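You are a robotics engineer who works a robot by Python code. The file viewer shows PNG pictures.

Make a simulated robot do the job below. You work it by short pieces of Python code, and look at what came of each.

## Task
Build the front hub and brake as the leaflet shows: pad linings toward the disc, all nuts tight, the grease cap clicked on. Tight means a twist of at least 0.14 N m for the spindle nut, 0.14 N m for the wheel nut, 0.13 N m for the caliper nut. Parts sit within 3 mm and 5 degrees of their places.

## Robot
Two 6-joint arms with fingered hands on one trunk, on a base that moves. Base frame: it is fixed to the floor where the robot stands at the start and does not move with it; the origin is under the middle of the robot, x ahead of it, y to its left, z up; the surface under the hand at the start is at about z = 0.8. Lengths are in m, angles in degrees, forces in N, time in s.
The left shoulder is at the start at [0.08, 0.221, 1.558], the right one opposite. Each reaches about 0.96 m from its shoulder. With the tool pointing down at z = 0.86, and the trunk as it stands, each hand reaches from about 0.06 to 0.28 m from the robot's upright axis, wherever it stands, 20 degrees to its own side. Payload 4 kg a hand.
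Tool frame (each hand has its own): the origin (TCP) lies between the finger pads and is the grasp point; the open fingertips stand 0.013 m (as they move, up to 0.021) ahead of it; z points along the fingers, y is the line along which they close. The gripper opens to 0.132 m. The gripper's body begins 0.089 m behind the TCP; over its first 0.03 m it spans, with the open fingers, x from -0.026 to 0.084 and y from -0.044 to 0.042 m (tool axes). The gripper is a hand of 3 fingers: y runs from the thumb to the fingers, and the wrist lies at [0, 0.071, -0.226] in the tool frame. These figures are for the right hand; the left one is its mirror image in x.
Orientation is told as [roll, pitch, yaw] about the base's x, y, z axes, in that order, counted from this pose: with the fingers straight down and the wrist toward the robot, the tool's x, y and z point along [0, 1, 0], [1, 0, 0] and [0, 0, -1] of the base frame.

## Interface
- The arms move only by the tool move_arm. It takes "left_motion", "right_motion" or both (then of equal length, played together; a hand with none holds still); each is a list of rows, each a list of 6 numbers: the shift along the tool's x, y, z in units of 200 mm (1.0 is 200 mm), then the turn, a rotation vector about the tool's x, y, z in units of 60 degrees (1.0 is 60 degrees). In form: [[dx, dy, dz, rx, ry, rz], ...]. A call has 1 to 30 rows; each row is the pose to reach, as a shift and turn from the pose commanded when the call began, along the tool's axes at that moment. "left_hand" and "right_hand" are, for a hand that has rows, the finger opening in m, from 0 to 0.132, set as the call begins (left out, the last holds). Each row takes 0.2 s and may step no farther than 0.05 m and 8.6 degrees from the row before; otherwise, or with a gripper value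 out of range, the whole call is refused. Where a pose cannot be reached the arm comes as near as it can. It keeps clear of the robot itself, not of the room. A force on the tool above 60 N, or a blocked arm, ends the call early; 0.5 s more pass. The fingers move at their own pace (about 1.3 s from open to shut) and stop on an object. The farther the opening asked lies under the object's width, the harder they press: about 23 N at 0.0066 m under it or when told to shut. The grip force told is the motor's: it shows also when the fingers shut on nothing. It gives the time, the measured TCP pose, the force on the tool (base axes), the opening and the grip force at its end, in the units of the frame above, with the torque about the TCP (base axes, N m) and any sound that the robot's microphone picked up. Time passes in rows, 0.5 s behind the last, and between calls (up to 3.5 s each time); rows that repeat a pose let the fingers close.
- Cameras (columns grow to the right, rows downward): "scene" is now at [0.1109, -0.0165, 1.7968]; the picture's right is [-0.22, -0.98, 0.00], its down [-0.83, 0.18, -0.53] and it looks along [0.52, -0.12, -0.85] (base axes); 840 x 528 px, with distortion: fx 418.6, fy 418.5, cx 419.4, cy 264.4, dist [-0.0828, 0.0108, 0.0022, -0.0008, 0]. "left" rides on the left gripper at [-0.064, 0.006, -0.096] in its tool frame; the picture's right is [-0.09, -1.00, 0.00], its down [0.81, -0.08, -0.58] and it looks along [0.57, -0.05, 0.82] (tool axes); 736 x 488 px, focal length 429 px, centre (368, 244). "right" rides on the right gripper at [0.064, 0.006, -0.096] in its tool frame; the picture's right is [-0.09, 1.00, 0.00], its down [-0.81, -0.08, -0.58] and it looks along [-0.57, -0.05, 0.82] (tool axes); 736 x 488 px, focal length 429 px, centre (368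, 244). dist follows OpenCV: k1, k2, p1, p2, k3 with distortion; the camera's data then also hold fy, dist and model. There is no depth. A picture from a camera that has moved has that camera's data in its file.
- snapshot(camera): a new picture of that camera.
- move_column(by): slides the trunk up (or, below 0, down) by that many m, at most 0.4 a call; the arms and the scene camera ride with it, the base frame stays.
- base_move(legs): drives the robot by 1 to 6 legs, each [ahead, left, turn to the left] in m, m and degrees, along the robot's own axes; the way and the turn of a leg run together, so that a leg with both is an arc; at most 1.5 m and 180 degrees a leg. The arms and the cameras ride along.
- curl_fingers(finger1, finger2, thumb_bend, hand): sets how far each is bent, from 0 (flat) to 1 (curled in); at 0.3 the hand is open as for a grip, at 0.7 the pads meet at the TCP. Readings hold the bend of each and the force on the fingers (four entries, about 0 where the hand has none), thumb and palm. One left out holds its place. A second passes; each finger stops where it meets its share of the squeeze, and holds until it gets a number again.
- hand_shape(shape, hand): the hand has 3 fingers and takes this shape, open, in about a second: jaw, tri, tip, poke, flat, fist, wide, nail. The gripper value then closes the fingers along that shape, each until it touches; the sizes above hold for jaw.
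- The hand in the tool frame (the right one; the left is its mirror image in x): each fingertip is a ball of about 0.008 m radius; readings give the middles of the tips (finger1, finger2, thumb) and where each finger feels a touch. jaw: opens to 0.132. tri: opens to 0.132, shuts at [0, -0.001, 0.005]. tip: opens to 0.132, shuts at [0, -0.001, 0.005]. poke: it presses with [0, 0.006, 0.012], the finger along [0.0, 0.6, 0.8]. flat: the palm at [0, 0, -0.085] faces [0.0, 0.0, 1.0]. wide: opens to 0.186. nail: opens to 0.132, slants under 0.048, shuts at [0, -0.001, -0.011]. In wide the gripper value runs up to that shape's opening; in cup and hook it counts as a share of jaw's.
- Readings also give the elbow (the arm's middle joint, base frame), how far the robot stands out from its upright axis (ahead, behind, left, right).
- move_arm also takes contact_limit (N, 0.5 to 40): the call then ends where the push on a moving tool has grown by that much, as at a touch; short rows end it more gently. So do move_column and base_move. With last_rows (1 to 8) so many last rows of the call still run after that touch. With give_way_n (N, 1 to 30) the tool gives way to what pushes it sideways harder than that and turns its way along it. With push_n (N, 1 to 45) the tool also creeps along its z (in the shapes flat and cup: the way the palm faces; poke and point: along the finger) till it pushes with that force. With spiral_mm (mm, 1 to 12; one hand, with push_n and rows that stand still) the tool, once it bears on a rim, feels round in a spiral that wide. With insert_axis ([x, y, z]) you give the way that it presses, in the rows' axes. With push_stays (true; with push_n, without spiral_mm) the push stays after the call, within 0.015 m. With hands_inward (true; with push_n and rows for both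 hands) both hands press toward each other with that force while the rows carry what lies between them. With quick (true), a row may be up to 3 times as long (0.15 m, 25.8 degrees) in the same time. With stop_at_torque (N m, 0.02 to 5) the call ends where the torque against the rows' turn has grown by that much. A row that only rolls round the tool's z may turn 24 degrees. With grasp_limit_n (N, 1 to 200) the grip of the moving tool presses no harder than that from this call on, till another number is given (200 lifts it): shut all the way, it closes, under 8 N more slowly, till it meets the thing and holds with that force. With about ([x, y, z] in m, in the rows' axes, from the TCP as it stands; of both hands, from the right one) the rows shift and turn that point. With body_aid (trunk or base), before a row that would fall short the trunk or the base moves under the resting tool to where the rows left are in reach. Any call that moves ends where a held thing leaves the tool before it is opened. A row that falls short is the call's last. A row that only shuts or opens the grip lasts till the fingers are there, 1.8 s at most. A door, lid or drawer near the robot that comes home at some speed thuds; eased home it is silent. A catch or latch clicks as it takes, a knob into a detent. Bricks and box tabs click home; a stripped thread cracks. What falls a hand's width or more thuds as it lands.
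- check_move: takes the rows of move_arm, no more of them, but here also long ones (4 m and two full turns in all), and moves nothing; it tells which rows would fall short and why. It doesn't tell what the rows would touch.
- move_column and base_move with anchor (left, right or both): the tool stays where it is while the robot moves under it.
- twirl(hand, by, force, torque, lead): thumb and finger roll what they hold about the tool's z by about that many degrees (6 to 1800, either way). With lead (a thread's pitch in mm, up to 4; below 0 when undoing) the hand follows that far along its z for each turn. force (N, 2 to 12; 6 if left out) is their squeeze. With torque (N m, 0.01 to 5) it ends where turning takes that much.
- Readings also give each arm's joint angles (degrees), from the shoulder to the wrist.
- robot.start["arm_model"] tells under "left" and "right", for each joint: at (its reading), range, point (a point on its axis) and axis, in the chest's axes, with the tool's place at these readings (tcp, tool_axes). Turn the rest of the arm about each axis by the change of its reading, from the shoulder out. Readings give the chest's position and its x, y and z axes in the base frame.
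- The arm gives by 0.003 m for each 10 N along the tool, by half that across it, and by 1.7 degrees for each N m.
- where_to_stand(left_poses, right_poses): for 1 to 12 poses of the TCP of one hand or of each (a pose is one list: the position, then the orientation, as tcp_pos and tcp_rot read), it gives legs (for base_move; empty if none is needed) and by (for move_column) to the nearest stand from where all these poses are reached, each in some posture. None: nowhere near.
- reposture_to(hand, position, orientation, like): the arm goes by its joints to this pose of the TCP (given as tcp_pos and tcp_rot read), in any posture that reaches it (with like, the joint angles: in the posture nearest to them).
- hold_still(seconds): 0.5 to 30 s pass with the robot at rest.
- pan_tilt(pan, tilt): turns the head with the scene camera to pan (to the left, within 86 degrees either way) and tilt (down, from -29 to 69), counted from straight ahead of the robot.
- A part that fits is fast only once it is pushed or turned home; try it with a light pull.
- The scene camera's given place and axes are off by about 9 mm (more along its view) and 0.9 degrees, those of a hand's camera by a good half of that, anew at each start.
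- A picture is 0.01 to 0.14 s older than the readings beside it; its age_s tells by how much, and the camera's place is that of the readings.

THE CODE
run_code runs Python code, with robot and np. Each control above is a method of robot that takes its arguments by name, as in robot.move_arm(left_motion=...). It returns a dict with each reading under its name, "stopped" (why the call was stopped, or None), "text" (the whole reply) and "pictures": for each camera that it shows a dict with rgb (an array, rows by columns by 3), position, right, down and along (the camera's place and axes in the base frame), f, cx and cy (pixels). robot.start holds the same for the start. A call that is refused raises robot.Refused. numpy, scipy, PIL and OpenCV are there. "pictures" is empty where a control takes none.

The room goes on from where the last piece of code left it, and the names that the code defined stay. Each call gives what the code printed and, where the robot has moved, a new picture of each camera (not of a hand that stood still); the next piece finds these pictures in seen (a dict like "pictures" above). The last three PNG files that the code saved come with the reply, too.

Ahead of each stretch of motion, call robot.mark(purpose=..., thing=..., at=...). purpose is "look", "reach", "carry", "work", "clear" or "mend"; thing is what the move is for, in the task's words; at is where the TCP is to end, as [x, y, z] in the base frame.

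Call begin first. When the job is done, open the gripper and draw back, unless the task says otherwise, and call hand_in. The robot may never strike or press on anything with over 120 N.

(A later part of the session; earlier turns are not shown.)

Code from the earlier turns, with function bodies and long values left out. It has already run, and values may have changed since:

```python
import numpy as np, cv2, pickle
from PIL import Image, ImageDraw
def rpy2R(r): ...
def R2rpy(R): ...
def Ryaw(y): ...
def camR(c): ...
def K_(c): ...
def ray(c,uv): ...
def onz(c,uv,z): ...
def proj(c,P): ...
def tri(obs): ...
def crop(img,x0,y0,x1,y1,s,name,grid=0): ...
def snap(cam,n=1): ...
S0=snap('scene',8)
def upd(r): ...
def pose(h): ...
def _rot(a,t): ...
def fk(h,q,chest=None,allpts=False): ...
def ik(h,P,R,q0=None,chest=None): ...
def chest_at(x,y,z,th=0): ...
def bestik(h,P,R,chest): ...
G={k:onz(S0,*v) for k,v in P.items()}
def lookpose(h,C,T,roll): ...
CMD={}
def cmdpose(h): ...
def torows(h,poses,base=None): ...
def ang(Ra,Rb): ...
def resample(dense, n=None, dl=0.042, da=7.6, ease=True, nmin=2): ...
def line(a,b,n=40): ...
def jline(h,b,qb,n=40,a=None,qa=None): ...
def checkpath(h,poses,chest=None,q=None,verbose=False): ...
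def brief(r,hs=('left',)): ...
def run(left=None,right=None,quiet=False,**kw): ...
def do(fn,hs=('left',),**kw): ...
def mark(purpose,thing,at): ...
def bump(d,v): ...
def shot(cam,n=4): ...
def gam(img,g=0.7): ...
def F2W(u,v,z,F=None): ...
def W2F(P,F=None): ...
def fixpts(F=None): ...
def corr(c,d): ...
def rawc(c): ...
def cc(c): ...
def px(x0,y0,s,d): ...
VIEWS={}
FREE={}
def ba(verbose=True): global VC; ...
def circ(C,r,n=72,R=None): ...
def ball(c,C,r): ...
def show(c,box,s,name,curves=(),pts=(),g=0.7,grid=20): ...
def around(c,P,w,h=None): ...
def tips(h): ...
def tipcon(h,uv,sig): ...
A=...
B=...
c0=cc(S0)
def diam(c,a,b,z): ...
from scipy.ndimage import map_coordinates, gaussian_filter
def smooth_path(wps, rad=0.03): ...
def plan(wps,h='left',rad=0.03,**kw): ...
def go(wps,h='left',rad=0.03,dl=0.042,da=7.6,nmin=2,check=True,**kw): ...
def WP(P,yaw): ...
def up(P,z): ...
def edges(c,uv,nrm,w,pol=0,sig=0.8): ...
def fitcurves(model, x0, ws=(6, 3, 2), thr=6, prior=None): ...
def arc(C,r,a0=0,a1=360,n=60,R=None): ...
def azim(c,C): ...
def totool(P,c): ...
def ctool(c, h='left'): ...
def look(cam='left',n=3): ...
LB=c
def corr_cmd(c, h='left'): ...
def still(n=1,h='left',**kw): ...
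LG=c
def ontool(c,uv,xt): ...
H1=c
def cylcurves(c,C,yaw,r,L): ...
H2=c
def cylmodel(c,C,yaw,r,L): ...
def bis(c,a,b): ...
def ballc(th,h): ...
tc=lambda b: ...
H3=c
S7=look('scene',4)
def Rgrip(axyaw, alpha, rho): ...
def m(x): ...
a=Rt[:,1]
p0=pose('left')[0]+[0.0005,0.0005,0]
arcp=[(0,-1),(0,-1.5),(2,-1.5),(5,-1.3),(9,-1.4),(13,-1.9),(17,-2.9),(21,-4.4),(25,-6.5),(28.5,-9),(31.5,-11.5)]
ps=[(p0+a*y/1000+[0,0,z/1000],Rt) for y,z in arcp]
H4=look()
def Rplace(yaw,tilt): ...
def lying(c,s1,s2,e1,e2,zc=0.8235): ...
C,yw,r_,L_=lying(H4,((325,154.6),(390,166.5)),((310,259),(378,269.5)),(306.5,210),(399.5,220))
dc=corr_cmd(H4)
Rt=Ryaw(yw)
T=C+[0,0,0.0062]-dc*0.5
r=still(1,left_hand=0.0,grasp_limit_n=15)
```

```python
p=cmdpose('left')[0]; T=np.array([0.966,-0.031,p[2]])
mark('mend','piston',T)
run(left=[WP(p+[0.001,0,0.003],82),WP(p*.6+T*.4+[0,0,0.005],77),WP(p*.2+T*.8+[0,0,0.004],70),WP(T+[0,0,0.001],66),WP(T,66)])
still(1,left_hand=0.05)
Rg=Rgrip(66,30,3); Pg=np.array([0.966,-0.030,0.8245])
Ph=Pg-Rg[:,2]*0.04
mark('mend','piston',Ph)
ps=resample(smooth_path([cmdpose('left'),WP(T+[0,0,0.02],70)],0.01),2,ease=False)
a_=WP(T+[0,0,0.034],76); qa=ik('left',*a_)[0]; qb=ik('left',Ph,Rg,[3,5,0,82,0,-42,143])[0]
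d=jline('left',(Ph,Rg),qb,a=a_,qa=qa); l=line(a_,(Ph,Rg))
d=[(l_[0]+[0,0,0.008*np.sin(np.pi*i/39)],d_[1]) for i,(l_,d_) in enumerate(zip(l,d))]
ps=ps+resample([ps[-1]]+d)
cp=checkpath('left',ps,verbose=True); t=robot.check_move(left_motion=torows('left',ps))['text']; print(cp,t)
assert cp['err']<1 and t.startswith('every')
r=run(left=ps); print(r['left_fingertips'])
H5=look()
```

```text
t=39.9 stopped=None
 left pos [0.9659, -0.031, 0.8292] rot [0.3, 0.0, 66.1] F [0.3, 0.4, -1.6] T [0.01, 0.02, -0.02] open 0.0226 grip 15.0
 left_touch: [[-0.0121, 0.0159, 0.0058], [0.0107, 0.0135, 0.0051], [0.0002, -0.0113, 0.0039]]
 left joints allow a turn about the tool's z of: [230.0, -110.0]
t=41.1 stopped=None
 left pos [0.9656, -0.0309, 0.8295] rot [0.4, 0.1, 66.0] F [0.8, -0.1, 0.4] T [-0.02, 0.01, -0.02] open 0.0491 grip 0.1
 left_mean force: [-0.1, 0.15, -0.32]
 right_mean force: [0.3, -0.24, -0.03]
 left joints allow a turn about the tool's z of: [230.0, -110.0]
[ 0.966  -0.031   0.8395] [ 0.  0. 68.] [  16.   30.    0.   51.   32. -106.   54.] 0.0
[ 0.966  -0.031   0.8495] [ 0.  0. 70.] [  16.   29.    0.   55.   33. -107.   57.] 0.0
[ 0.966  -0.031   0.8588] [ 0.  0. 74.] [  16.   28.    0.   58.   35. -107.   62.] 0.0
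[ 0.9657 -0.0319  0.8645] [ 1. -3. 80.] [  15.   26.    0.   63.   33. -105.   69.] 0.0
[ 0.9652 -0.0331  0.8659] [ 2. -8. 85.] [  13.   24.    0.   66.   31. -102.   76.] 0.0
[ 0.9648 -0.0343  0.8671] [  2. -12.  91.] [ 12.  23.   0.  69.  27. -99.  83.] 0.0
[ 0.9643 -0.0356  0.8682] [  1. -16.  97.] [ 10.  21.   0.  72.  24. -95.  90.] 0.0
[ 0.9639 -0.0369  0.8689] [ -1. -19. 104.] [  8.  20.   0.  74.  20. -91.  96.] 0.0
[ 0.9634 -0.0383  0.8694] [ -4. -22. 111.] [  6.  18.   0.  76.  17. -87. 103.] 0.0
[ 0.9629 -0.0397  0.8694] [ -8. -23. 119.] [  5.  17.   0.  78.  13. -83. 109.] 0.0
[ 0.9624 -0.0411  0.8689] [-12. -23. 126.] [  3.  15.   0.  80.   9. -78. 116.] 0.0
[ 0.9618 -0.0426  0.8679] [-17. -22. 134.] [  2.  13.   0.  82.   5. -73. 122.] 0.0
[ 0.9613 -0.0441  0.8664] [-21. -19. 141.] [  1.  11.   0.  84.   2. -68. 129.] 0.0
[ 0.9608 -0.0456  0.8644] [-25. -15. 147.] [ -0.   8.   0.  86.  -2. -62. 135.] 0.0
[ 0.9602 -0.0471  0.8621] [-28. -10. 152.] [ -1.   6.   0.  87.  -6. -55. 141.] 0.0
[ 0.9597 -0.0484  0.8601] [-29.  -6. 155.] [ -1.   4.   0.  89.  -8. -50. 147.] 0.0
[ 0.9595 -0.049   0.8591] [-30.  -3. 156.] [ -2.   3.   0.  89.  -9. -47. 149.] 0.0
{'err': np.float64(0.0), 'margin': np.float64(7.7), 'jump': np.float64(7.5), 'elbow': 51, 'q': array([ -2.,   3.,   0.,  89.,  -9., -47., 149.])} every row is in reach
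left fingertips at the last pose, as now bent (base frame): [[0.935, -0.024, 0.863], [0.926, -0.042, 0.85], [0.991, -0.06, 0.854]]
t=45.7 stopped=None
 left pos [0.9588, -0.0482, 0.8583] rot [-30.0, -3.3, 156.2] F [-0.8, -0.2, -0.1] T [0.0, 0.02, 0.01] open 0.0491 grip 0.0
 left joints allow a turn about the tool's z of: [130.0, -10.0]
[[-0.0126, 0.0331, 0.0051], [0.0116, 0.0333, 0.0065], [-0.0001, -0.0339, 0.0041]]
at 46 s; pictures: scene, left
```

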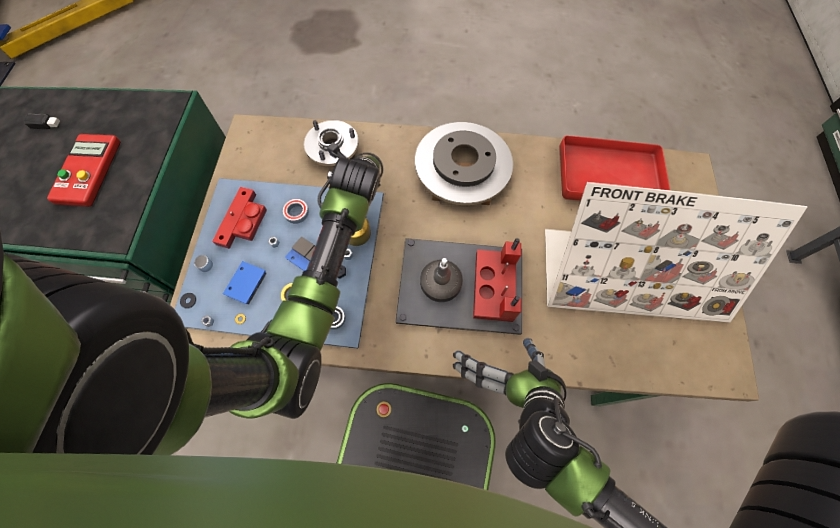

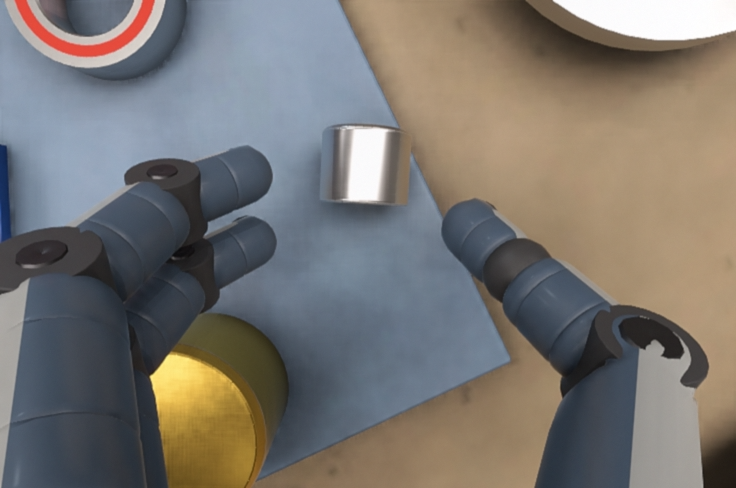

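```python
crop(gam(H5['rgb']),305,110,430,220,9,'a.png',10)
# mat corner in several views
ims=[]
for c in (LB,LG,H1,H2,H4,H5):
    ims.append(np.array(show(c,around(c,[.9965,-.129,.808],22),7,None,grid=10)))
Image.fromarray(np.vstack([np.hstack([i[:300,:300] for i in ims[:3]]),np.hstack([i[:300,:300] for i in ims[3:]])])).resize((1350,900)).save('b.png')
print([around(c,[.9965,-.129,.808],22) for c in (LB,LG,H1,H2,H4,H5)])
def ringfit(c,C,rs,a0=0,a1=360,ws=(6,3,2),fixz=True):
    def m(x): return [(c,arc(np.r_[x[:2],C[2] if fixz else x[2]],r,a0,a1),0) for r in rs]
    return fitcurves(m,C[:2] if fixz else C,ws=ws)
def m(x): return [(H1,arc(x[:3],r),0) for r in x[3:]]+[(H3,arc(x[:3],r,200,350),0) for r in x[3:]]+[(c,arc(x[:3],x[3],*a),0) for c,a in((S7,(-60,130)),(c0,(-90,90)))]
x,q=fitcurves(m,np.r_[G['brgR'],.029,.0255,.0205],ws=(5,3,2));print(x,q)
show(H1,around(H1,G['brgR'],80),6,'c.png',[circ(x[:3],r) for r in x[3:]])
```

```text
[(597, 79, 641, 123), (680, 124, 724, 168), (516, -2, 560, 41), (656, 30, 700, 74), (673, 38, 717, 82), (490, 351, 534, 395)]
[0.8953 0.0643 0.8215 0.0277 0.0277 0.0199] inl 189/480 med 0.72
at 46 s; pictures: a.png, b.png, c.png
```

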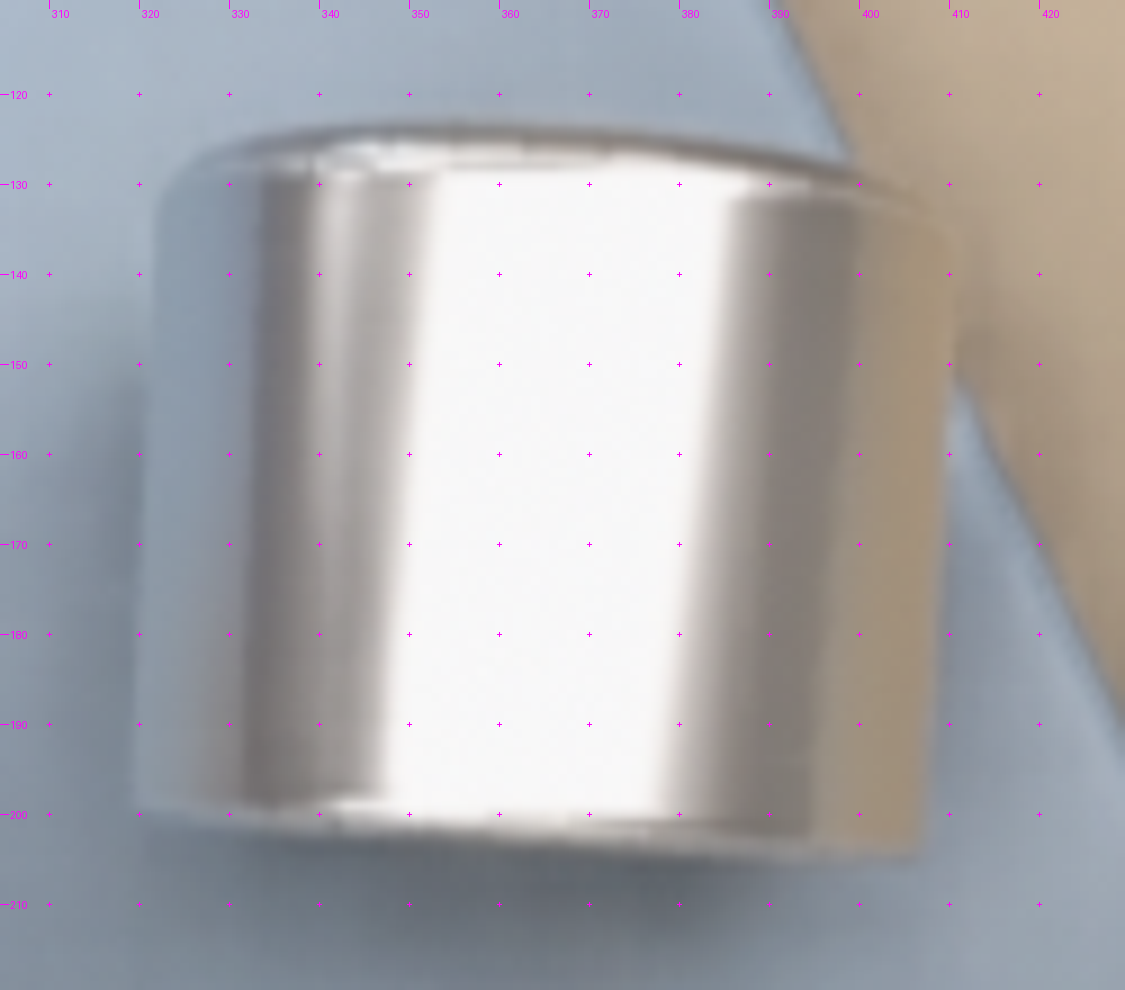

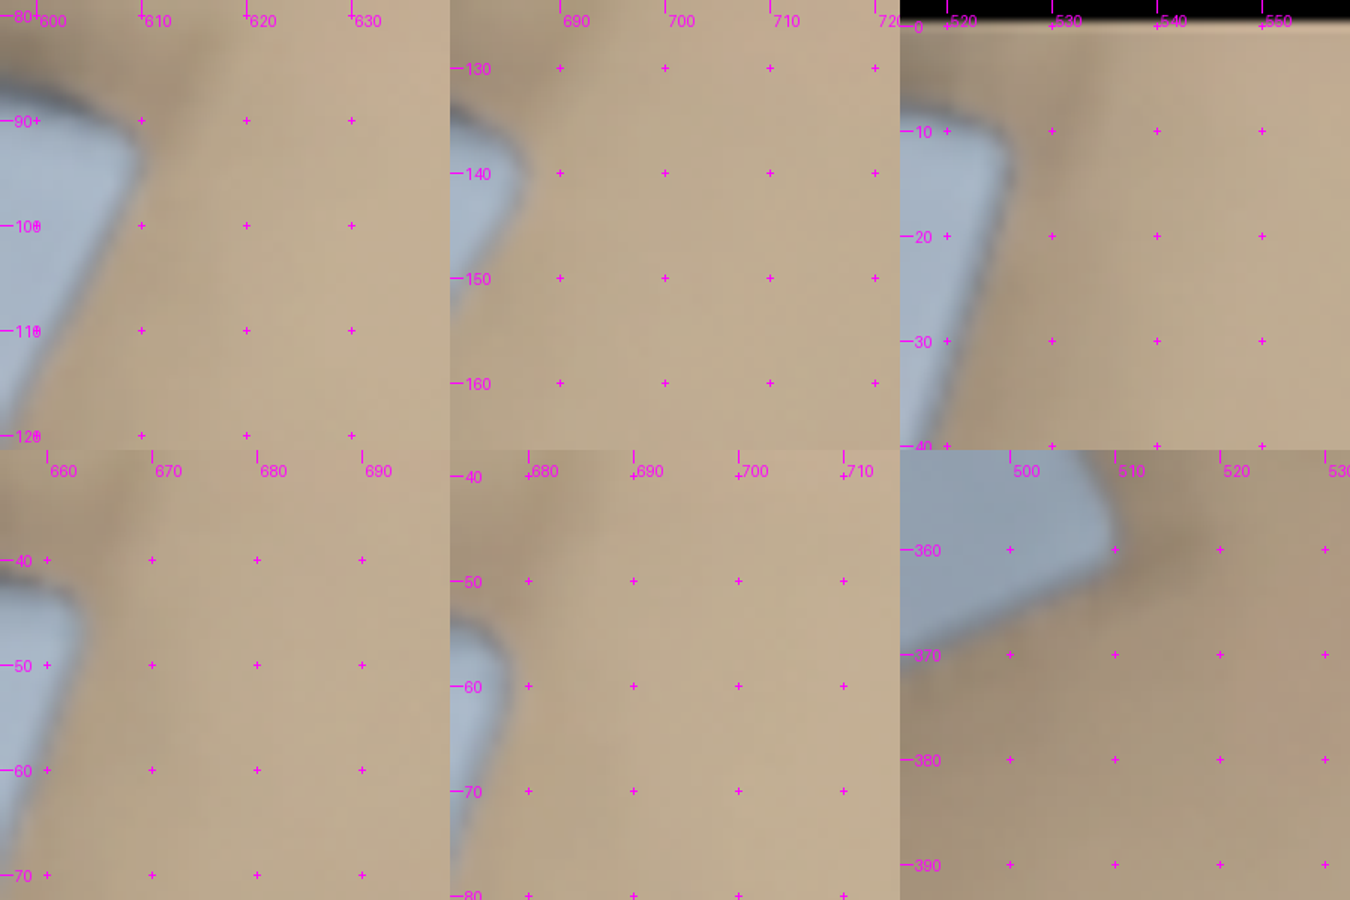

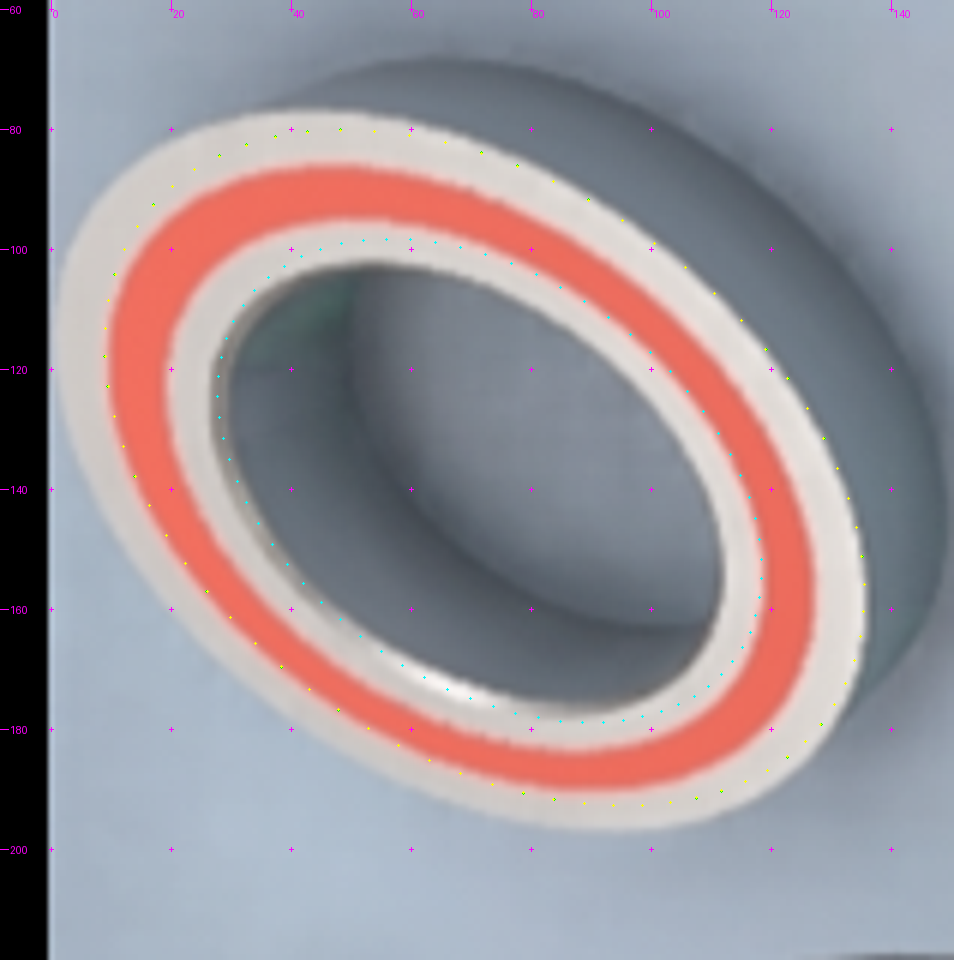

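```python
lib7=r'''
def coarse(c,curves,rng=0.005,step=0.0004):
    # curves: list of Nx3 (with polarity); best xy shift by summed edge strength
    key='_f1.2'
    if key not in c: c[key]=gaussian_filter((c['rgb']/255.)**0.7*255,(1.2,1.2,0))
    im=c[key]; gy,gx=np.gradient(im,axis=(0,1)); UV=[];N=[];PP=[]
    for P in curves:
        uv=proj(c,P); T=np.gradient(uv,axis=0); n=np.c_[T[:,1],-T[:,0]]; n/=np.linalg.norm(n,axis=1)[:,None]; N.append(n); PP.append(P)
    N=np.vstack(N); PP=np.vstack(PP); best=(-1,None)
    for dx in np.arange(-rng,rng+1e-9,step):
        for dy in np.arange(-rng,rng+1e-9,step):
            uv=np.rint(proj(c,PP+[dx,dy,0])).astype(int); u=np.clip(uv[:,0],0,im.shape[1]-1); v=np.clip(uv[:,1],0,im.shape[0]-1)
            s=np.sqrt(np.linalg.norm(gx[v,u]*N[:,:1]+gy[v,u]*N[:,1:],axis=1)).sum()
            if s>best[0]: best=(s,np.array([dx,dy,0]))
    return best[1]
def rings(c,C,spec,rng=0.005,freer=False,ws=(3,2,1.5),verbose=True):
    # spec: list of (r,dz[,a0,a1]) angles counted from the direction to the camera
    C=np.array(C,float); az=azim(c,C)
    def cur(x):
        return [arc(np.r_[x[:2],C[2]+s[1]],(x[2+i] if freer else s[0]),*( (az+s[2],az+s[3]) if len(s)>2 else (0,360))) for i,s in enumerate(spec)]
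    x0=np.r_[C[:2],[s[0] for s in spec]] if freer else C[:2].copy()
    if rng: x0[:2]+=coarse(c,cur(x0),rng)[:2]
    x,q=fitcurves(lambda x:[(c,P,0) for P in cur(x)],x0,ws=ws,thr=4)
    if verbose: print('rings',np.r_[x[:2],C[2]],x[2:],q)
    global LASTC; LASTC=cur(x)
    return np.r_[x[:2],C[2]]
def hexpts(C,af,yaw,n=8,sides=range(6)):
    # yaw: direction of a flat's normal
    out=[]
    for k in sides:
        t=np.radians(yaw+60*k); nr=np.array([np.cos(t),np.sin(t),0]); tg=np.array([-nr[1],nr[0],0])
        out.append(np.array(C)+nr*af/2+np.linspace(-.42,.42,n)[:,None]*tg*af/np.sqrt(3))
    return out
def hexfit(c,C,af,rh,rng=0.004,free=False,verbose=True):
    C=np.array(C,float); best=None
    def cur(x): return hexpts(np.r_[x[:2],C[2]],x[3] if free else af,x[2])+[arc(np.r_[x[:2],C[2]],x[4] if free else rh,n=36)]
    for y in range(0,60,10):
        x0=np.r_[C[:2],y,af,rh] if free else np.r_[C[:2],y]
        x0[:2]+=coarse(c,cur(x0),rng,0.0006)[:2]
        x,q=fitcurves(lambda x:[(c,P,0) for P in cur(x)],x0,ws=(4,2,1.5),thr=4)
        sc=0
        for P in cur(x):
            uv=proj(c,P); T=np.gradient(uv,axis=0); n=np.c_[T[:,1],-T[:,0]]; n/=np.linalg.norm(n,axis=1)[:,None]
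            o,s=edges(c,uv,n,1.5); sc+=(np.sqrt(s)*(np.abs(o)<.7)).sum()
        if best is None or sc>best[0]: best=(sc,x,q)
    x=best[1]; x[2]%=60
    if verbose: print('hex',np.r_[x[:2],C[2]],x[2:],best[2])
    global LASTC; LASTC=cur(x)
    return np.r_[x[:2],C[2]],x[2]
def sheet(items,name,w=60,s=4,cols=4):
    ims=[np.array(show(c,around(c,P,w),s,None,cv,grid=0))[:int(2*w*s)-s,:int(2*w*s)-s] for c,P,cv in items]
    while len(ims)%cols: ims.append(ims[0]*0)
    Image.fromarray(np.vstack([np.hstack(ims[i:i+cols]) for i in range(0,len(ims),cols)])).save(name)
'''
open('lib7.py','w').write(lib7); exec(lib7)
zb=0.8237
E=[onz(H1,u,zb) for u in((41,76.5),(95,196.5),(0.5,112),(136,157))]; Cb=np.mean(E,0)
print([np.linalg.norm(onz(H1,u,zb)-Cb) for u in((41,76.5),(95,196.5),(45,85.7),(91,190.3),(51,95),(87,183.7),(54,102),(84,178))])
specR=[(.029,0),(.0248,0),(.0213,0)]
Cb=rings(H1,Cb,specR,freer=True); it=[(H1,Cb,LASTC)]
G['brgR']=Cb
x=rings(H1,G['seal']*[1,1,0]+[0,0,.819],[(.0265,0),(.019,0)],freer=True,rng=.008); it.append((H1,x,LASTC))
x,y=hexfit(H2,G['b1'],.016,.004,free=True); it.append((H2,x,LASTC))
x,y=hexfit(H2,G['nutK'],.024,.006,free=True,rng=.006); it.append((H2,x,LASTC))
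sheet(it,'a.png',w=75,s=4,cols=2)
```

```text
[np.float64(0.027674908086754938), np.float64(0.030714488127019768), np.float64(0.023854305210046445), np.float64(0.027183281764219244), np.float64(0.019858365338965005), np.float64(0.023514221397724272), np.float64(0.01681275045655563), np.float64(0.020407303916533823)]
rings [0.8956 0.0648 0.8237] [0.0292 0.0254 0.0216] inl 175/180 med 0.11
rings [ 0.7017 -0.0004  0.819 ] [0.0252 0.0174] inl 53/120 med 0.42
hex [ 0.9007 -0.0131  0.821 ] [4.7583 0.0163 0.0053] inl 70/84 med 0.23
hex [ 0.7711 -0.0834  0.819 ] [46.2777  0.0274  0.006 ] inl 82/84 med 0.15
at 46 s; pictures: a.png
```

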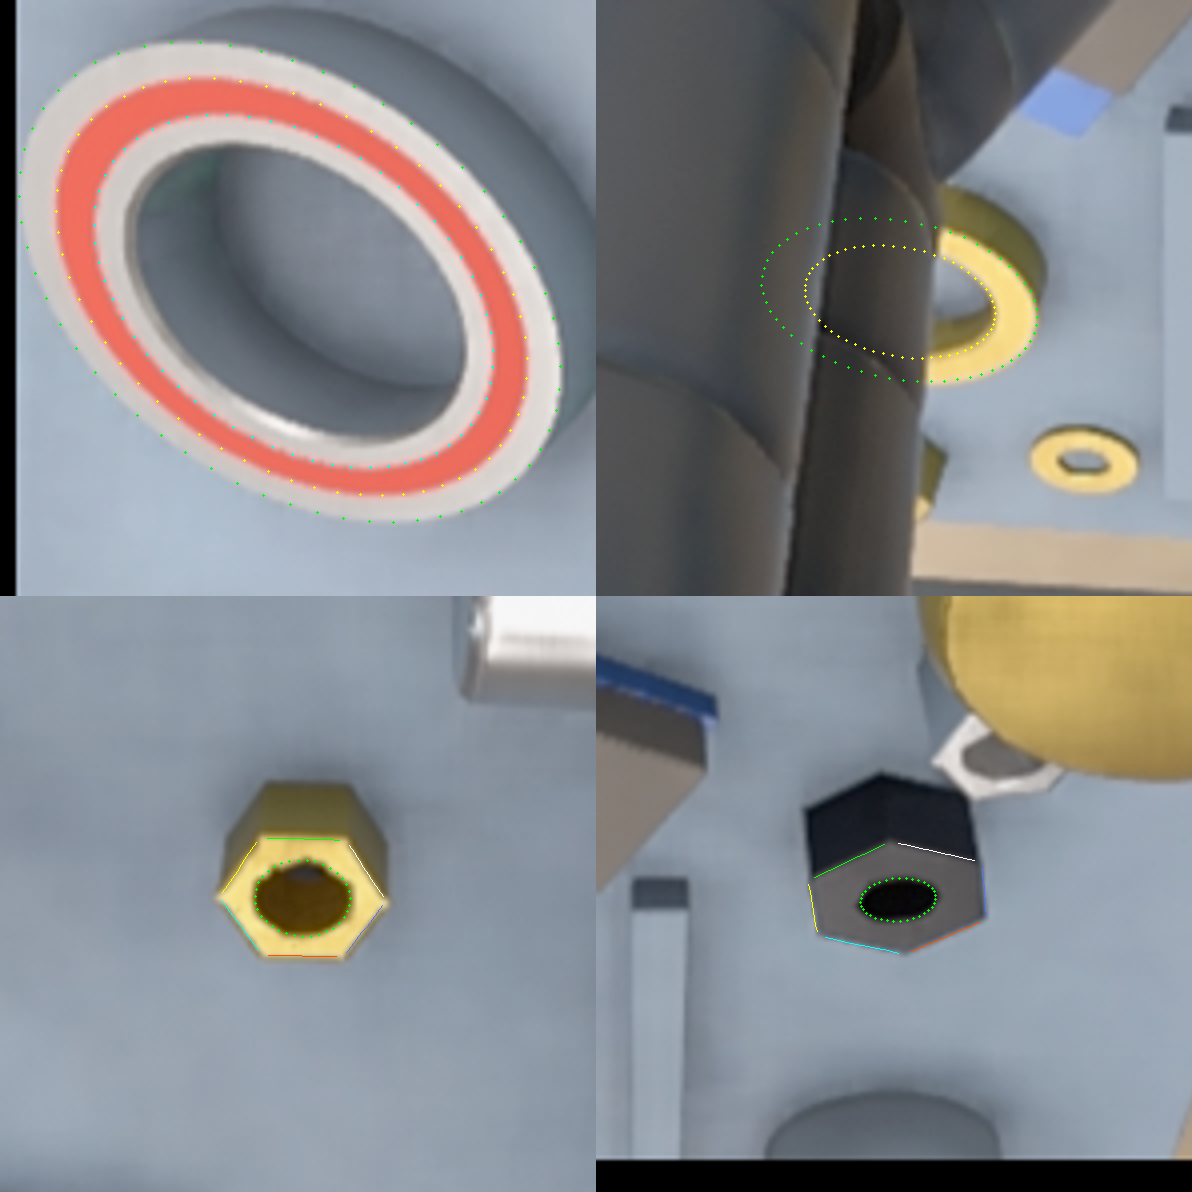

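```python
specR=[(.0292,0),(.0254,0),(.0216,0)]
OB={n:{} for n in('LB','LG','H1','H2','H3','H4','H5')}; VW=dict(LB=LB,LG=LG,H1=H1,H2=H2,H3=H3,H4=H4,H5=H5)
it=[]
for n in('LB','H1','H3','H5'):
    c=VW[n]; x=rings(c,G['brgR'],specR,rng=.003); OB[n]['brgR']=proj(c,x); it.append((c,x,LASTC))
for n in('LB','H2','H3','H4'):
    c=VW[n]; x,y=hexfit(c,[.9005,-.0133,.821],.0163,.0053,rng=.002); OB[n]['b1']=proj(c,x); it.append((c,x,LASTC))
for n in('LB','H1','H2','H3'):
    c=VW[n]; x,y=hexfit(c,[.7711,-.0834,.819],.0274,.006,rng=.003); OB[n]['nutK']=proj(c,x); it.append((c,x,LASTC))
for n in('LB','H2','H3'):
    c=VW[n]; x=rings(c,[.701,-.0004,.819],[(.026,0),(.018,0)],rng=.004,freer=True); OB[n]['seal']=proj(c,x); it.append((c,x,LASTC))
sheet(it,'a.png',w=60,s=3)
for n,uv in dict(LB=(610,92.5),LG=(686.8,138.7),H1=(526.5,11),H2=(663.8,44.3),H4=(678.8,57),H5=(511,361)).items(): OB[n]['matC']=uv
FREE.update(brgR=G['brgR'].copy(),b1=G['b1'].copy(),nutK=np.array([.771,-.083,.82]),seal=np.array([.701,0,.819]),matC=np.array([.996,-.125,.808]))
for n in OB: VIEWS[n]=(VW[n]['raw'],OB[n])
del VIEWS['LG']
VIEWS['S0']=(S0,{k:B[k] for k in('brgR','b1','nutK','seal')})
VIEWS['S3'][1].update({k:A[k] for k in('brgR','b1')}); VIEWS['S3'][1].update(px(280,190,8,dict(nutK=(474,645),matC=(829,27))))
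VIEWS['H1'][1].update(bFL=(562-.0,0)) if False else None
ba()
```

```text
rings [0.8949 0.064  0.8237] [] inl 89/180 med 0.23
rings [0.8956 0.0648 0.8237] [] inl 174/180 med 0.12
rings [0.8947 0.0636 0.8237] [] inl 133/180 med 0.12
rings [0.8957 0.0632 0.8237] [] inl 71/180 med 0.14
hex [ 0.9005 -0.014   0.821 ] [4.7923] inl 77/84 med 0.25
hex [ 0.9007 -0.0132  0.821 ] [2.6288] inl 66/84 med 0.26
hex [ 0.9004 -0.0136  0.821 ] [4.7948] inl 73/84 med 0.27
hex [ 0.8995 -0.0139  0.821 ] [4.7096] inl 73/84 med 0.26
hex [ 0.7712 -0.0841  0.819 ] [45.6046] inl 83/84 med 0.14
hex [ 0.7726 -0.0826  0.819 ] [45.968] inl 78/84 med 0.14
hex [ 0.7711 -0.0834  0.819 ] [45.8914] inl 83/84 med 0.13
hex [ 0.7714 -0.0841  0.819 ] [50.0936] inl 74/84 med 0.35
rings [ 0.7006 -0.0003  0.819 ] [0.0261 0.0184] inl 101/120 med 0.14
rings [0.7008 0.0006 0.819 ] [0.026  0.0182] inl 87/120 med 0.16
rings [0.7018 0.0002 0.819 ] [0.026  0.0182] inl 75/120 med 0.10
L2 rms 0.38 view mm/deg [-0.  -0.  -0.2] [0.03 0.01 0.04] {}
L3 rms 0.36 view mm/deg [-0.1  0.1 -0.3] [-0.05 -0.04 -0.02] {}
R3 rms 0.77 view mm/deg [-0.1  0.3  0.4] [-0.01  0.01 -0.03] {'pNR': (-0.0, 1.4), 'kbNL': (0.0, -2.5), 'kbNR': (-0.3, -2.0)}
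R2 rms 0.48 view mm/deg [ 0.2 -0.8 -0.5] [0.04 0.01 0.03] {'studN': (0.6, -1.6), 'tNoR': (-1.6, 0.1)}
S3 rms 0.27 view mm/deg [-0.  -0.   0.1] [-0.01 -0.02 -0.03] {}
S2 rms 0.18 view mm/deg [0. 0. 0.] [0.01 0.   0.  ] {}
S1 rms 0.31 view mm/deg [-0.  -0.1 -0.1] [0.01 0.   0.01] {}
Rr0 rms 1.28 view mm/deg [0.1 0.1 0.1] [-0.02  0.    0.02] {'bNL': (-1.5, -0.8), 'pNL': (1.7, 0.9)}
LB rms 0.16 view mm/deg [-0.1  0.1  0.1] [ 0.01 -0.01  0.03] {}
H1 rms 0.13 view mm/deg [0.3 0.4 0.1] [-0.05  0.04  0.04] {}
H2 rms 0.13 view mm/deg [0.3 0.2 0.4] [-0.    0.04  0.02] {}
H3 rms 0.13 view mm/deg [ 0.  -0.1 -0.2] [-0.03  0.01  0.01] {}
H4 rms 0.24 view mm/deg [-0.2 -0.7  0.1] [ 0.05 -0.01 -0.09] {}
H5 rms 0.08 view mm/deg [-0.2 -0.3 -0.3] [ 0.06 -0.03 -0.01] {}
S0 rms 0.09 view mm/deg [0. 0. 0.] [-0.01  0.02 -0.  ] {}
{'X': 0.8034, 'Y': -0.3075, 'th': 7.8475, 'pu': 0.0992, 'pvl': 0.0896, 'pvr': -0.1793, 'zp': 0.8097, 'bu': 0.088, 'bvl': 0.0751, 'bvr': -0.1661, 'zb': 0.8152, 'ku': 0.0754, 'kvl': -0.0741, 'kvr': -0.1593, 'zk': 0.834, 'ou': 0.0212, 'ov': -0.0982, 'nu': 0.0251, 'nv': -0.1308, 'zn': 0.8872, 'su': 0.0608, 'sv': -0.1429, 'zs': 0.9275, 'tu': 0.0466, 'tvl': -0.1267, 'zt': 0.8873, 'zsp': 0.9338}
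sd {'X': np.float64(0.0004), 'Y': np.float64(0.0004), 'zp': np.float64(0.0006), 'zsp': np.float64(0.0005), 'th': np.float64(0.0994)}
left [ 2.4  1.1 -7. ] [-0.33  0.06  0.34] sd [0.6 0.5 0.6] [0.12 0.12 0.1 ]
right [ 0.1 -4.2  5.6] [ 0.43 -0.42  0.26] sd [0.5 0.4 0.5] [0.1  0.12 0.09]
scene [ 2.7 -7.9  7.6] [ 0.17  0.06 -0.85] sd [2.4 2.3 1.5] [0.13 0.13 0.12]
dH1 [ 1.0625 -0.286   0.8575] [2.  1.  1.4]
dH2 [ 1.1544 -0.2563  0.8575] [2.3 1.1 1.5]
dH3 [ 1.1339 -0.3517  0.8568] [2.4 1.  1.5]
dC [ 1.1175 -0.2982  0.8564] [2.2 1.  1.4]
brgR [0.8964 0.0631 0.8254] [0.7 0.6 0.9]
b1 [ 0.9004 -0.0138  0.8205] [0.6 0.4 0.9]
nutK [ 0.7745 -0.083   0.8211] [0.7 0.5 0.8]
seal [0.6997 0.0001 0.8182] [1.2 0.6 0.9]
matC [ 0.998  -0.1238  0.8066] [0.5 0.6 1. ]
at 46 s; pictures: a.png
```

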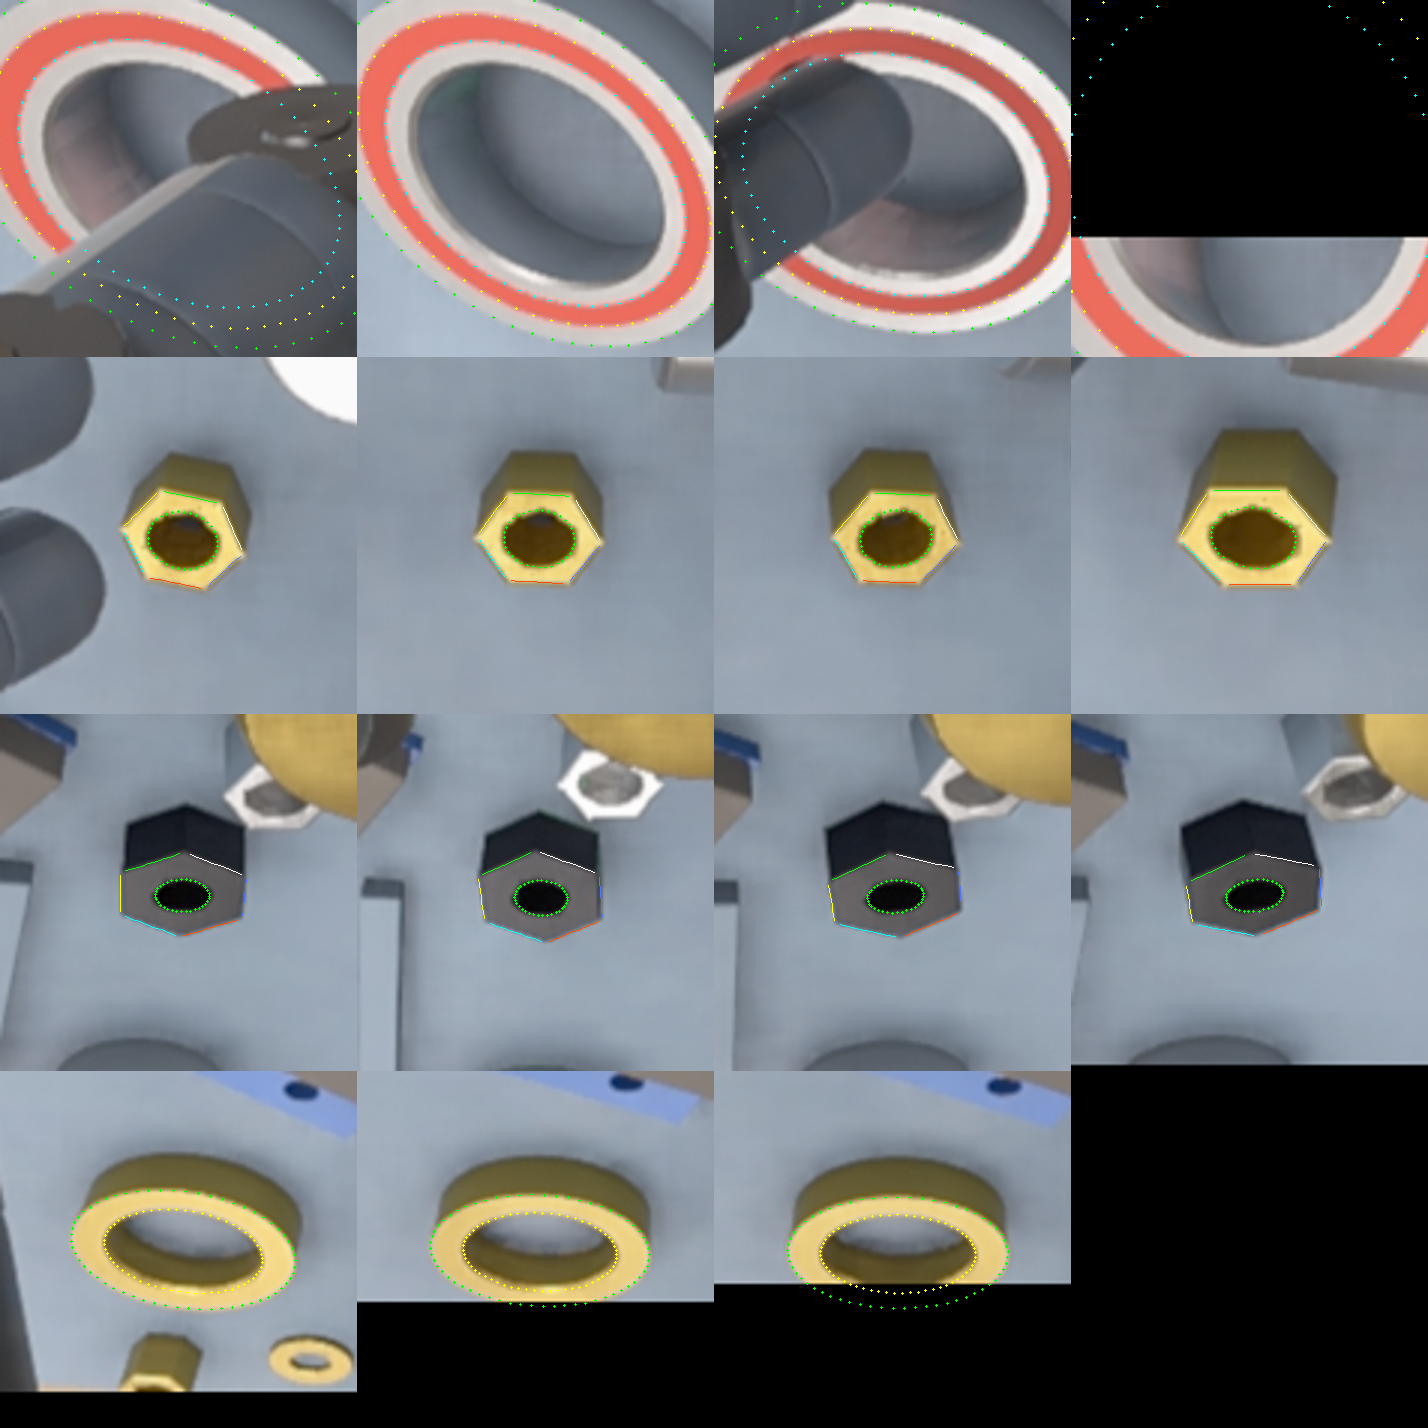

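```python
ZM=0.807
for k in('brgR','b1','nutK','seal'): G[k]=FREE[k].copy()
c=dict(VC['H5'])
C,yw,r_,L_=lying(c,((321.5,137),(319.3,197)),((410.5,140),(407,200)),(365,123.3),(362,202.8),zc=ZM+.0158); print(C,yw,r_,L_)
dc=corr_cmd(c); print(dc)
Rg=Rgrip(yw,30,3); T=C+[0,0,0.0008]-Rg@np.array([0,0,0.005])-dc
mark('mend','piston',T)
go([(T-Rg[:,2]*0.015,Rg),(T,Rg)],rad=0.01,dl=0.018,nmin=4)
r=still(1,left_hand=0.0,grasp_limit_n=20); print(r['left_fingertips'],r['left_finger forces'])
```

```text
[ 0.9671 -0.0296  0.8228] 67.65547085626099 0.01599131739367447 0.025944371544261574
[-0.0002  0.0007 -0.0007]
t=47.2 stopped=None
 left pos [0.9672, -0.0324, 0.8289] rot [-30.0, -3.4, 157.8] F [-0.3, -0.1, -0.4] T [-0.01, -0.01, -0.01] open 0.0491 grip 0.1
 left joints allow a turn about the tool's z of: [330.0, -10.0]
t=48.6 stopped=None
 left pos [0.9672, -0.0325, 0.8287] rot [-30.0, -3.4, 157.8] F [-0.1, 0.4, 0.1] T [0.04, 0.0, 0.02] open 0.0267 grip 20.2
 left_mean force: [-0.11, -0.08, -0.02]
 left_touch: [[-0.0111, 0.0149, 0.007], [0.0112, 0.0147, 0.0046], [-0.0004, -0.0159, 0.0039]]
 right_mean force: [-0.11, 0.09, 0.03]
 left joints allow a turn about the tool's z of: [330.0, -10.0]
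[[-0.0116, 0.0204, 0.0053], [0.0123, 0.02, 0.0054], [-0.0005, -0.0218, 0.0028]] [5.7, 8.0, 0.0, 0.0, 14.3, 0.0]
at 49 s; pictures: scene, left
```

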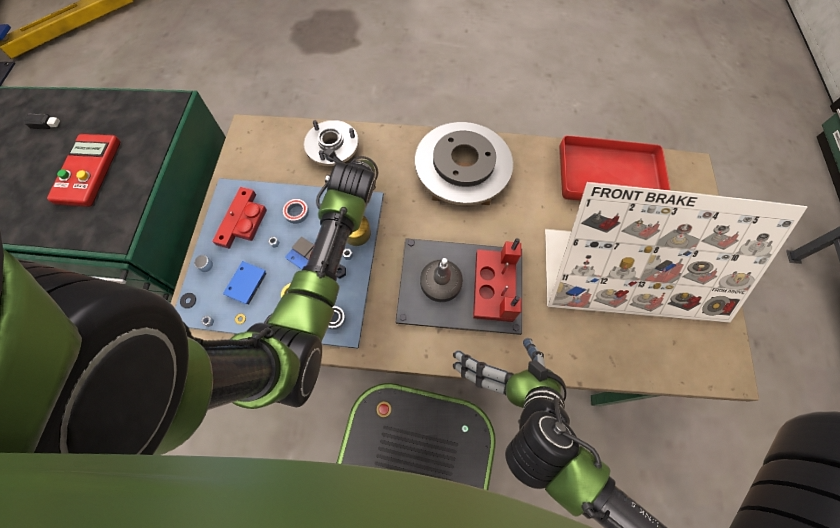

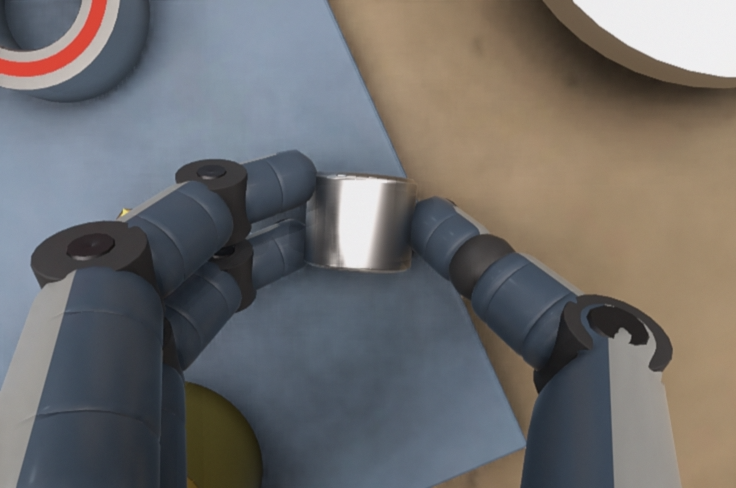

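```python
ct=np.array([0,0,0.005]); p,R=cmdpose('left'); c_=p+R@ct
Rp=Rplace(175,42); Cp=np.array([0.962,-0.035,ZM+0.0205])
d=line((c_,R),(Cp,Rp),60); ps=[(p+[0,0,0.005],R)]
dd=[(q+[0,0,0.008*(1-i/59)+0.004*np.sin(np.pi*i/59)]-R_@ct,R_) for i,(q,R_) in enumerate(d)]
ps+=resample(dd)
cp=checkpath('left',ps); t=robot.check_move(left_motion=torows('left',ps))['text']; print(cp,t)
assert cp['err']<1 and t.startswith('every')
mark('mend','piston',ps[-1][0])
r=run(left=ps)
if not r['stopped']:
    e=ps[-1][0]
    r=run(left=[(e-[0,0,z],Rp) for z in (0.002,0.0035,0.005,0.0065)],contact_limit=2)
    print(r['left_fingertips'],r['left_finger forces'])
```

```text
{'err': np.float64(0.0), 'margin': np.float64(22.4), 'jump': np.float64(7.9), 'elbow': 48, 'q': array([ 29.,  25.,   0.,  48.,  59., -66., 140.])} every row is in reach
left fingertips at the last pose, as now bent (base frame): [[0.943, -0.024, 0.819], [0.942, -0.042, 0.835], [0.984, -0.035, 0.829]]
t=51.8 stopped=None
 left pos [0.9624, -0.0298, 0.8311] rot [41.8, -0.3, 175.2] F [0.0, -0.3, -0.3] T [-0.01, 0.0, -0.01] open 0.0266 grip 19.9
 left_touch: [[-0.0114, 0.0149, 0.006], [0.0112, 0.0147, 0.0049], [0.0001, -0.0148, 0.0049]]
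 left joints allow a turn about the tool's z of: [30.0, -20.0]
t=52.9 stopped=stopped in row 3 (left hand): the force on the tool changed by as much as was asked; the commanded pose now lies on the row's line, as far along as the tool got
 left pos [0.9634, -0.0305, 0.8297] rot [41.7, -0.4, 175.1] F [-0.7, -0.4, -0.2] T [-0.01, 0.01, 0.01] open 0.0266 grip 19.5
 left_touch: [[-0.0112, 0.0156, 0.0064], [0.0103, 0.0143, 0.0049], [0.0003, -0.0156, 0.0042]]
 left joints allow a turn about the tool's z of: [30.0, -20.0]
 stopped in row 3 (left hand): the force on the tool changed by as much as was asked; the commanded pose now lies on the row's line, as far along as the tool got
[[-0.0116, 0.0204, 0.0053], [0.012, 0.0216, 0.006], [0.001, -0.021, 0.0028]] [10.3, 10.5, 0.0, 0.0, 19.9, 0.0]
at 53 s; pictures: scene, left
```

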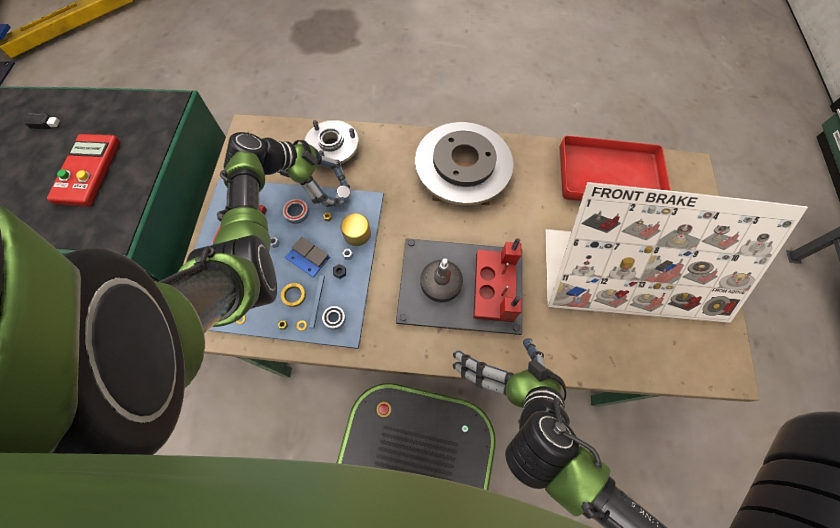

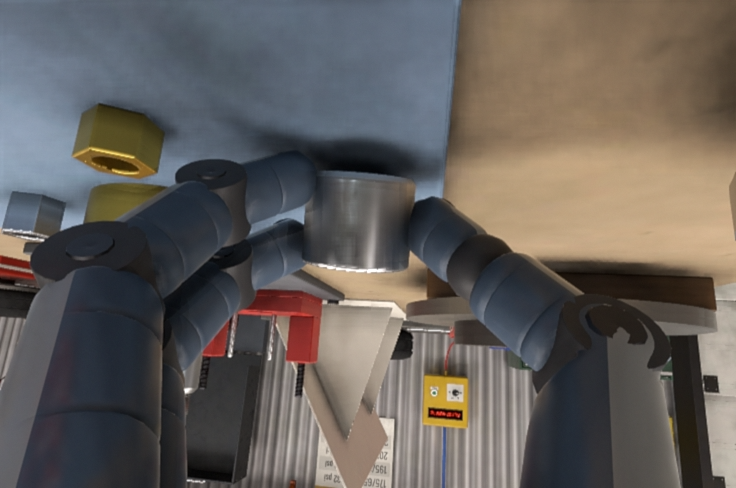

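```python
r=still(2,left_hand=0.046)
p,R=cmdpose('left')
T=np.array([0.963,-0.031,0.866])
mark('mend','piston',T)
go([(p-R[:,2]*0.025+[0,0,0.012],R),(T+[0,0.012,0.004],Rplace(150,20)),WP(T,120)],rad=0.02)
H6=look()
```

```text
t=55.0 stopped=None
 left pos [0.9634, -0.0306, 0.8297] rot [41.7, -0.3, 175.2] F [-0.3, -0.6, -0.3] T [0.01, 0.01, -0.02] open 0.0462 grip 0.1
 left_mean force: [0.13, 0.08, 0.27]
 right_mean force: [0.11, -0.24, 0.08]
 left joints allow a turn about the tool's z of: [30.0, -20.0]
t=58.1 stopped=None
 left pos [0.9609, -0.0319, 0.8667] rot [-0.1, 0.4, 119.9] F [0.0, 0.9, 0.1] T [0.01, -0.03, 0.02] open 0.0463 grip 0.0
 left joints allow a turn about the tool's z of: [60.0, -60.0]
at 58 s; pictures: scene, left
```

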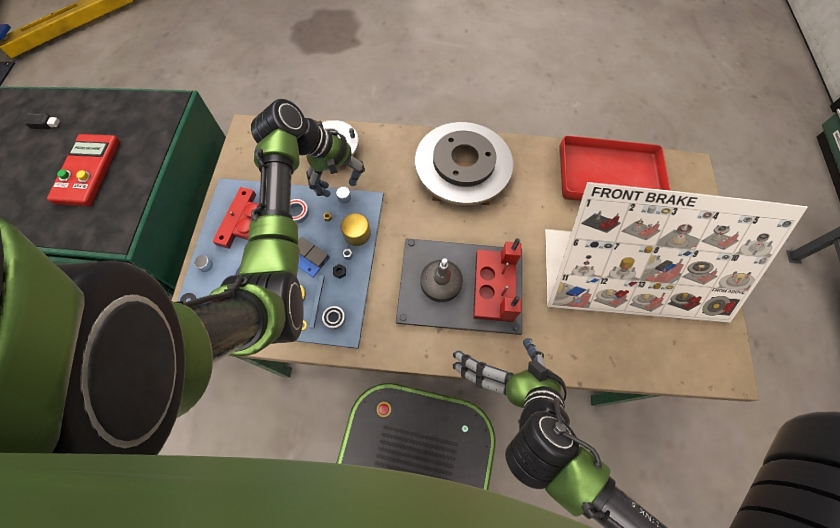

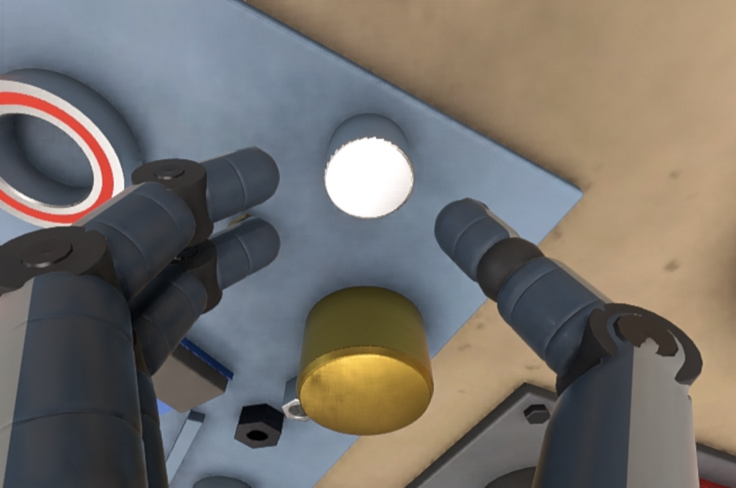

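```python
specP=[(.0158,-.0012,110,250),(.0147,0,-60,60)]
specP=[(.0158,-.0012,100,260),(.0158,-.0248,-50,50)]
x=rings(H6,[.963,-.033,.833],specP,rng=.005); show(H6,around(H6,x,80),6,'a.png',LASTC)
dc=corr_cmd(H6); print(dc)
Rt=Ryaw(120); T=x-[0,0,0.008]-Rt@np.array([0,0.002,0.005])-dc
mark('reach','piston',T)
go([(up(T,0.85),Rt),(T,Rt)],rad=0.01,dl=0.02,nmin=4)
r=still(1,left_hand=0.0,grasp_limit_n=15); print(r['left_fingertips'],r['left_finger forces'])
LG=look()
x=rings(LG,x,specP,rng=.003); held=totool(x,LG); print(held)
show(LG,around(LG,x,90),6,'b.png',LASTC)
```

```text
rings [ 0.9615 -0.0359  0.833 ] [] inl 94/120 med 0.25
[-0.0016 -0.0012  0.0008]
!! off from commanded left [-0.0014 -0.0023  0.0019] 0.3317413324360816
t=59.3 stopped=None
 left pos [0.9627, -0.0387, 0.8311] rot [0.1, 0.3, 119.9] F [-0.2, 0.3, -0.1] T [0.0, -0.01, -0.02] open 0.0463 grip 0.0
 left joints allow a turn about the tool's z of: [280.0, -60.0]
!! off from commanded left [-0.0013 -0.0023  0.0019] 0.31622772989363507
t=61.1 stopped=None
 left pos [0.9628, -0.0387, 0.8311] rot [0.0, 0.3, 119.9] F [0.5, 0.7, 0.1] T [0.0, -0.03, 0.01] open 0.0259 grip 10.8
 left_mean force: [0.01, 0.12, 0.14]
 left_touch: [[-0.0092, 0.0156, 0.0058], [0.008, 0.0149, 0.0046], [0.0004, -0.0135, 0.0026]]
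 right_mean force: [-0.15, -0.07, -0.19]
 left joints allow a turn about the tool's z of: [280.0, -60.0]
[[-0.0124, 0.0211, 0.0049], [0.0111, 0.0185, 0.0053], [-0.0001, -0.0197, 0.0023]] [5.0, 5.2, 0.1, 0.1, 10.1, 0.1]
rings [ 0.9613 -0.037   0.833 ] [] inl 76/120 med 0.34
[ 0.0005  0.0023 -0.0025]
at 61 s; pictures: scene, left, a.png, b.png
```

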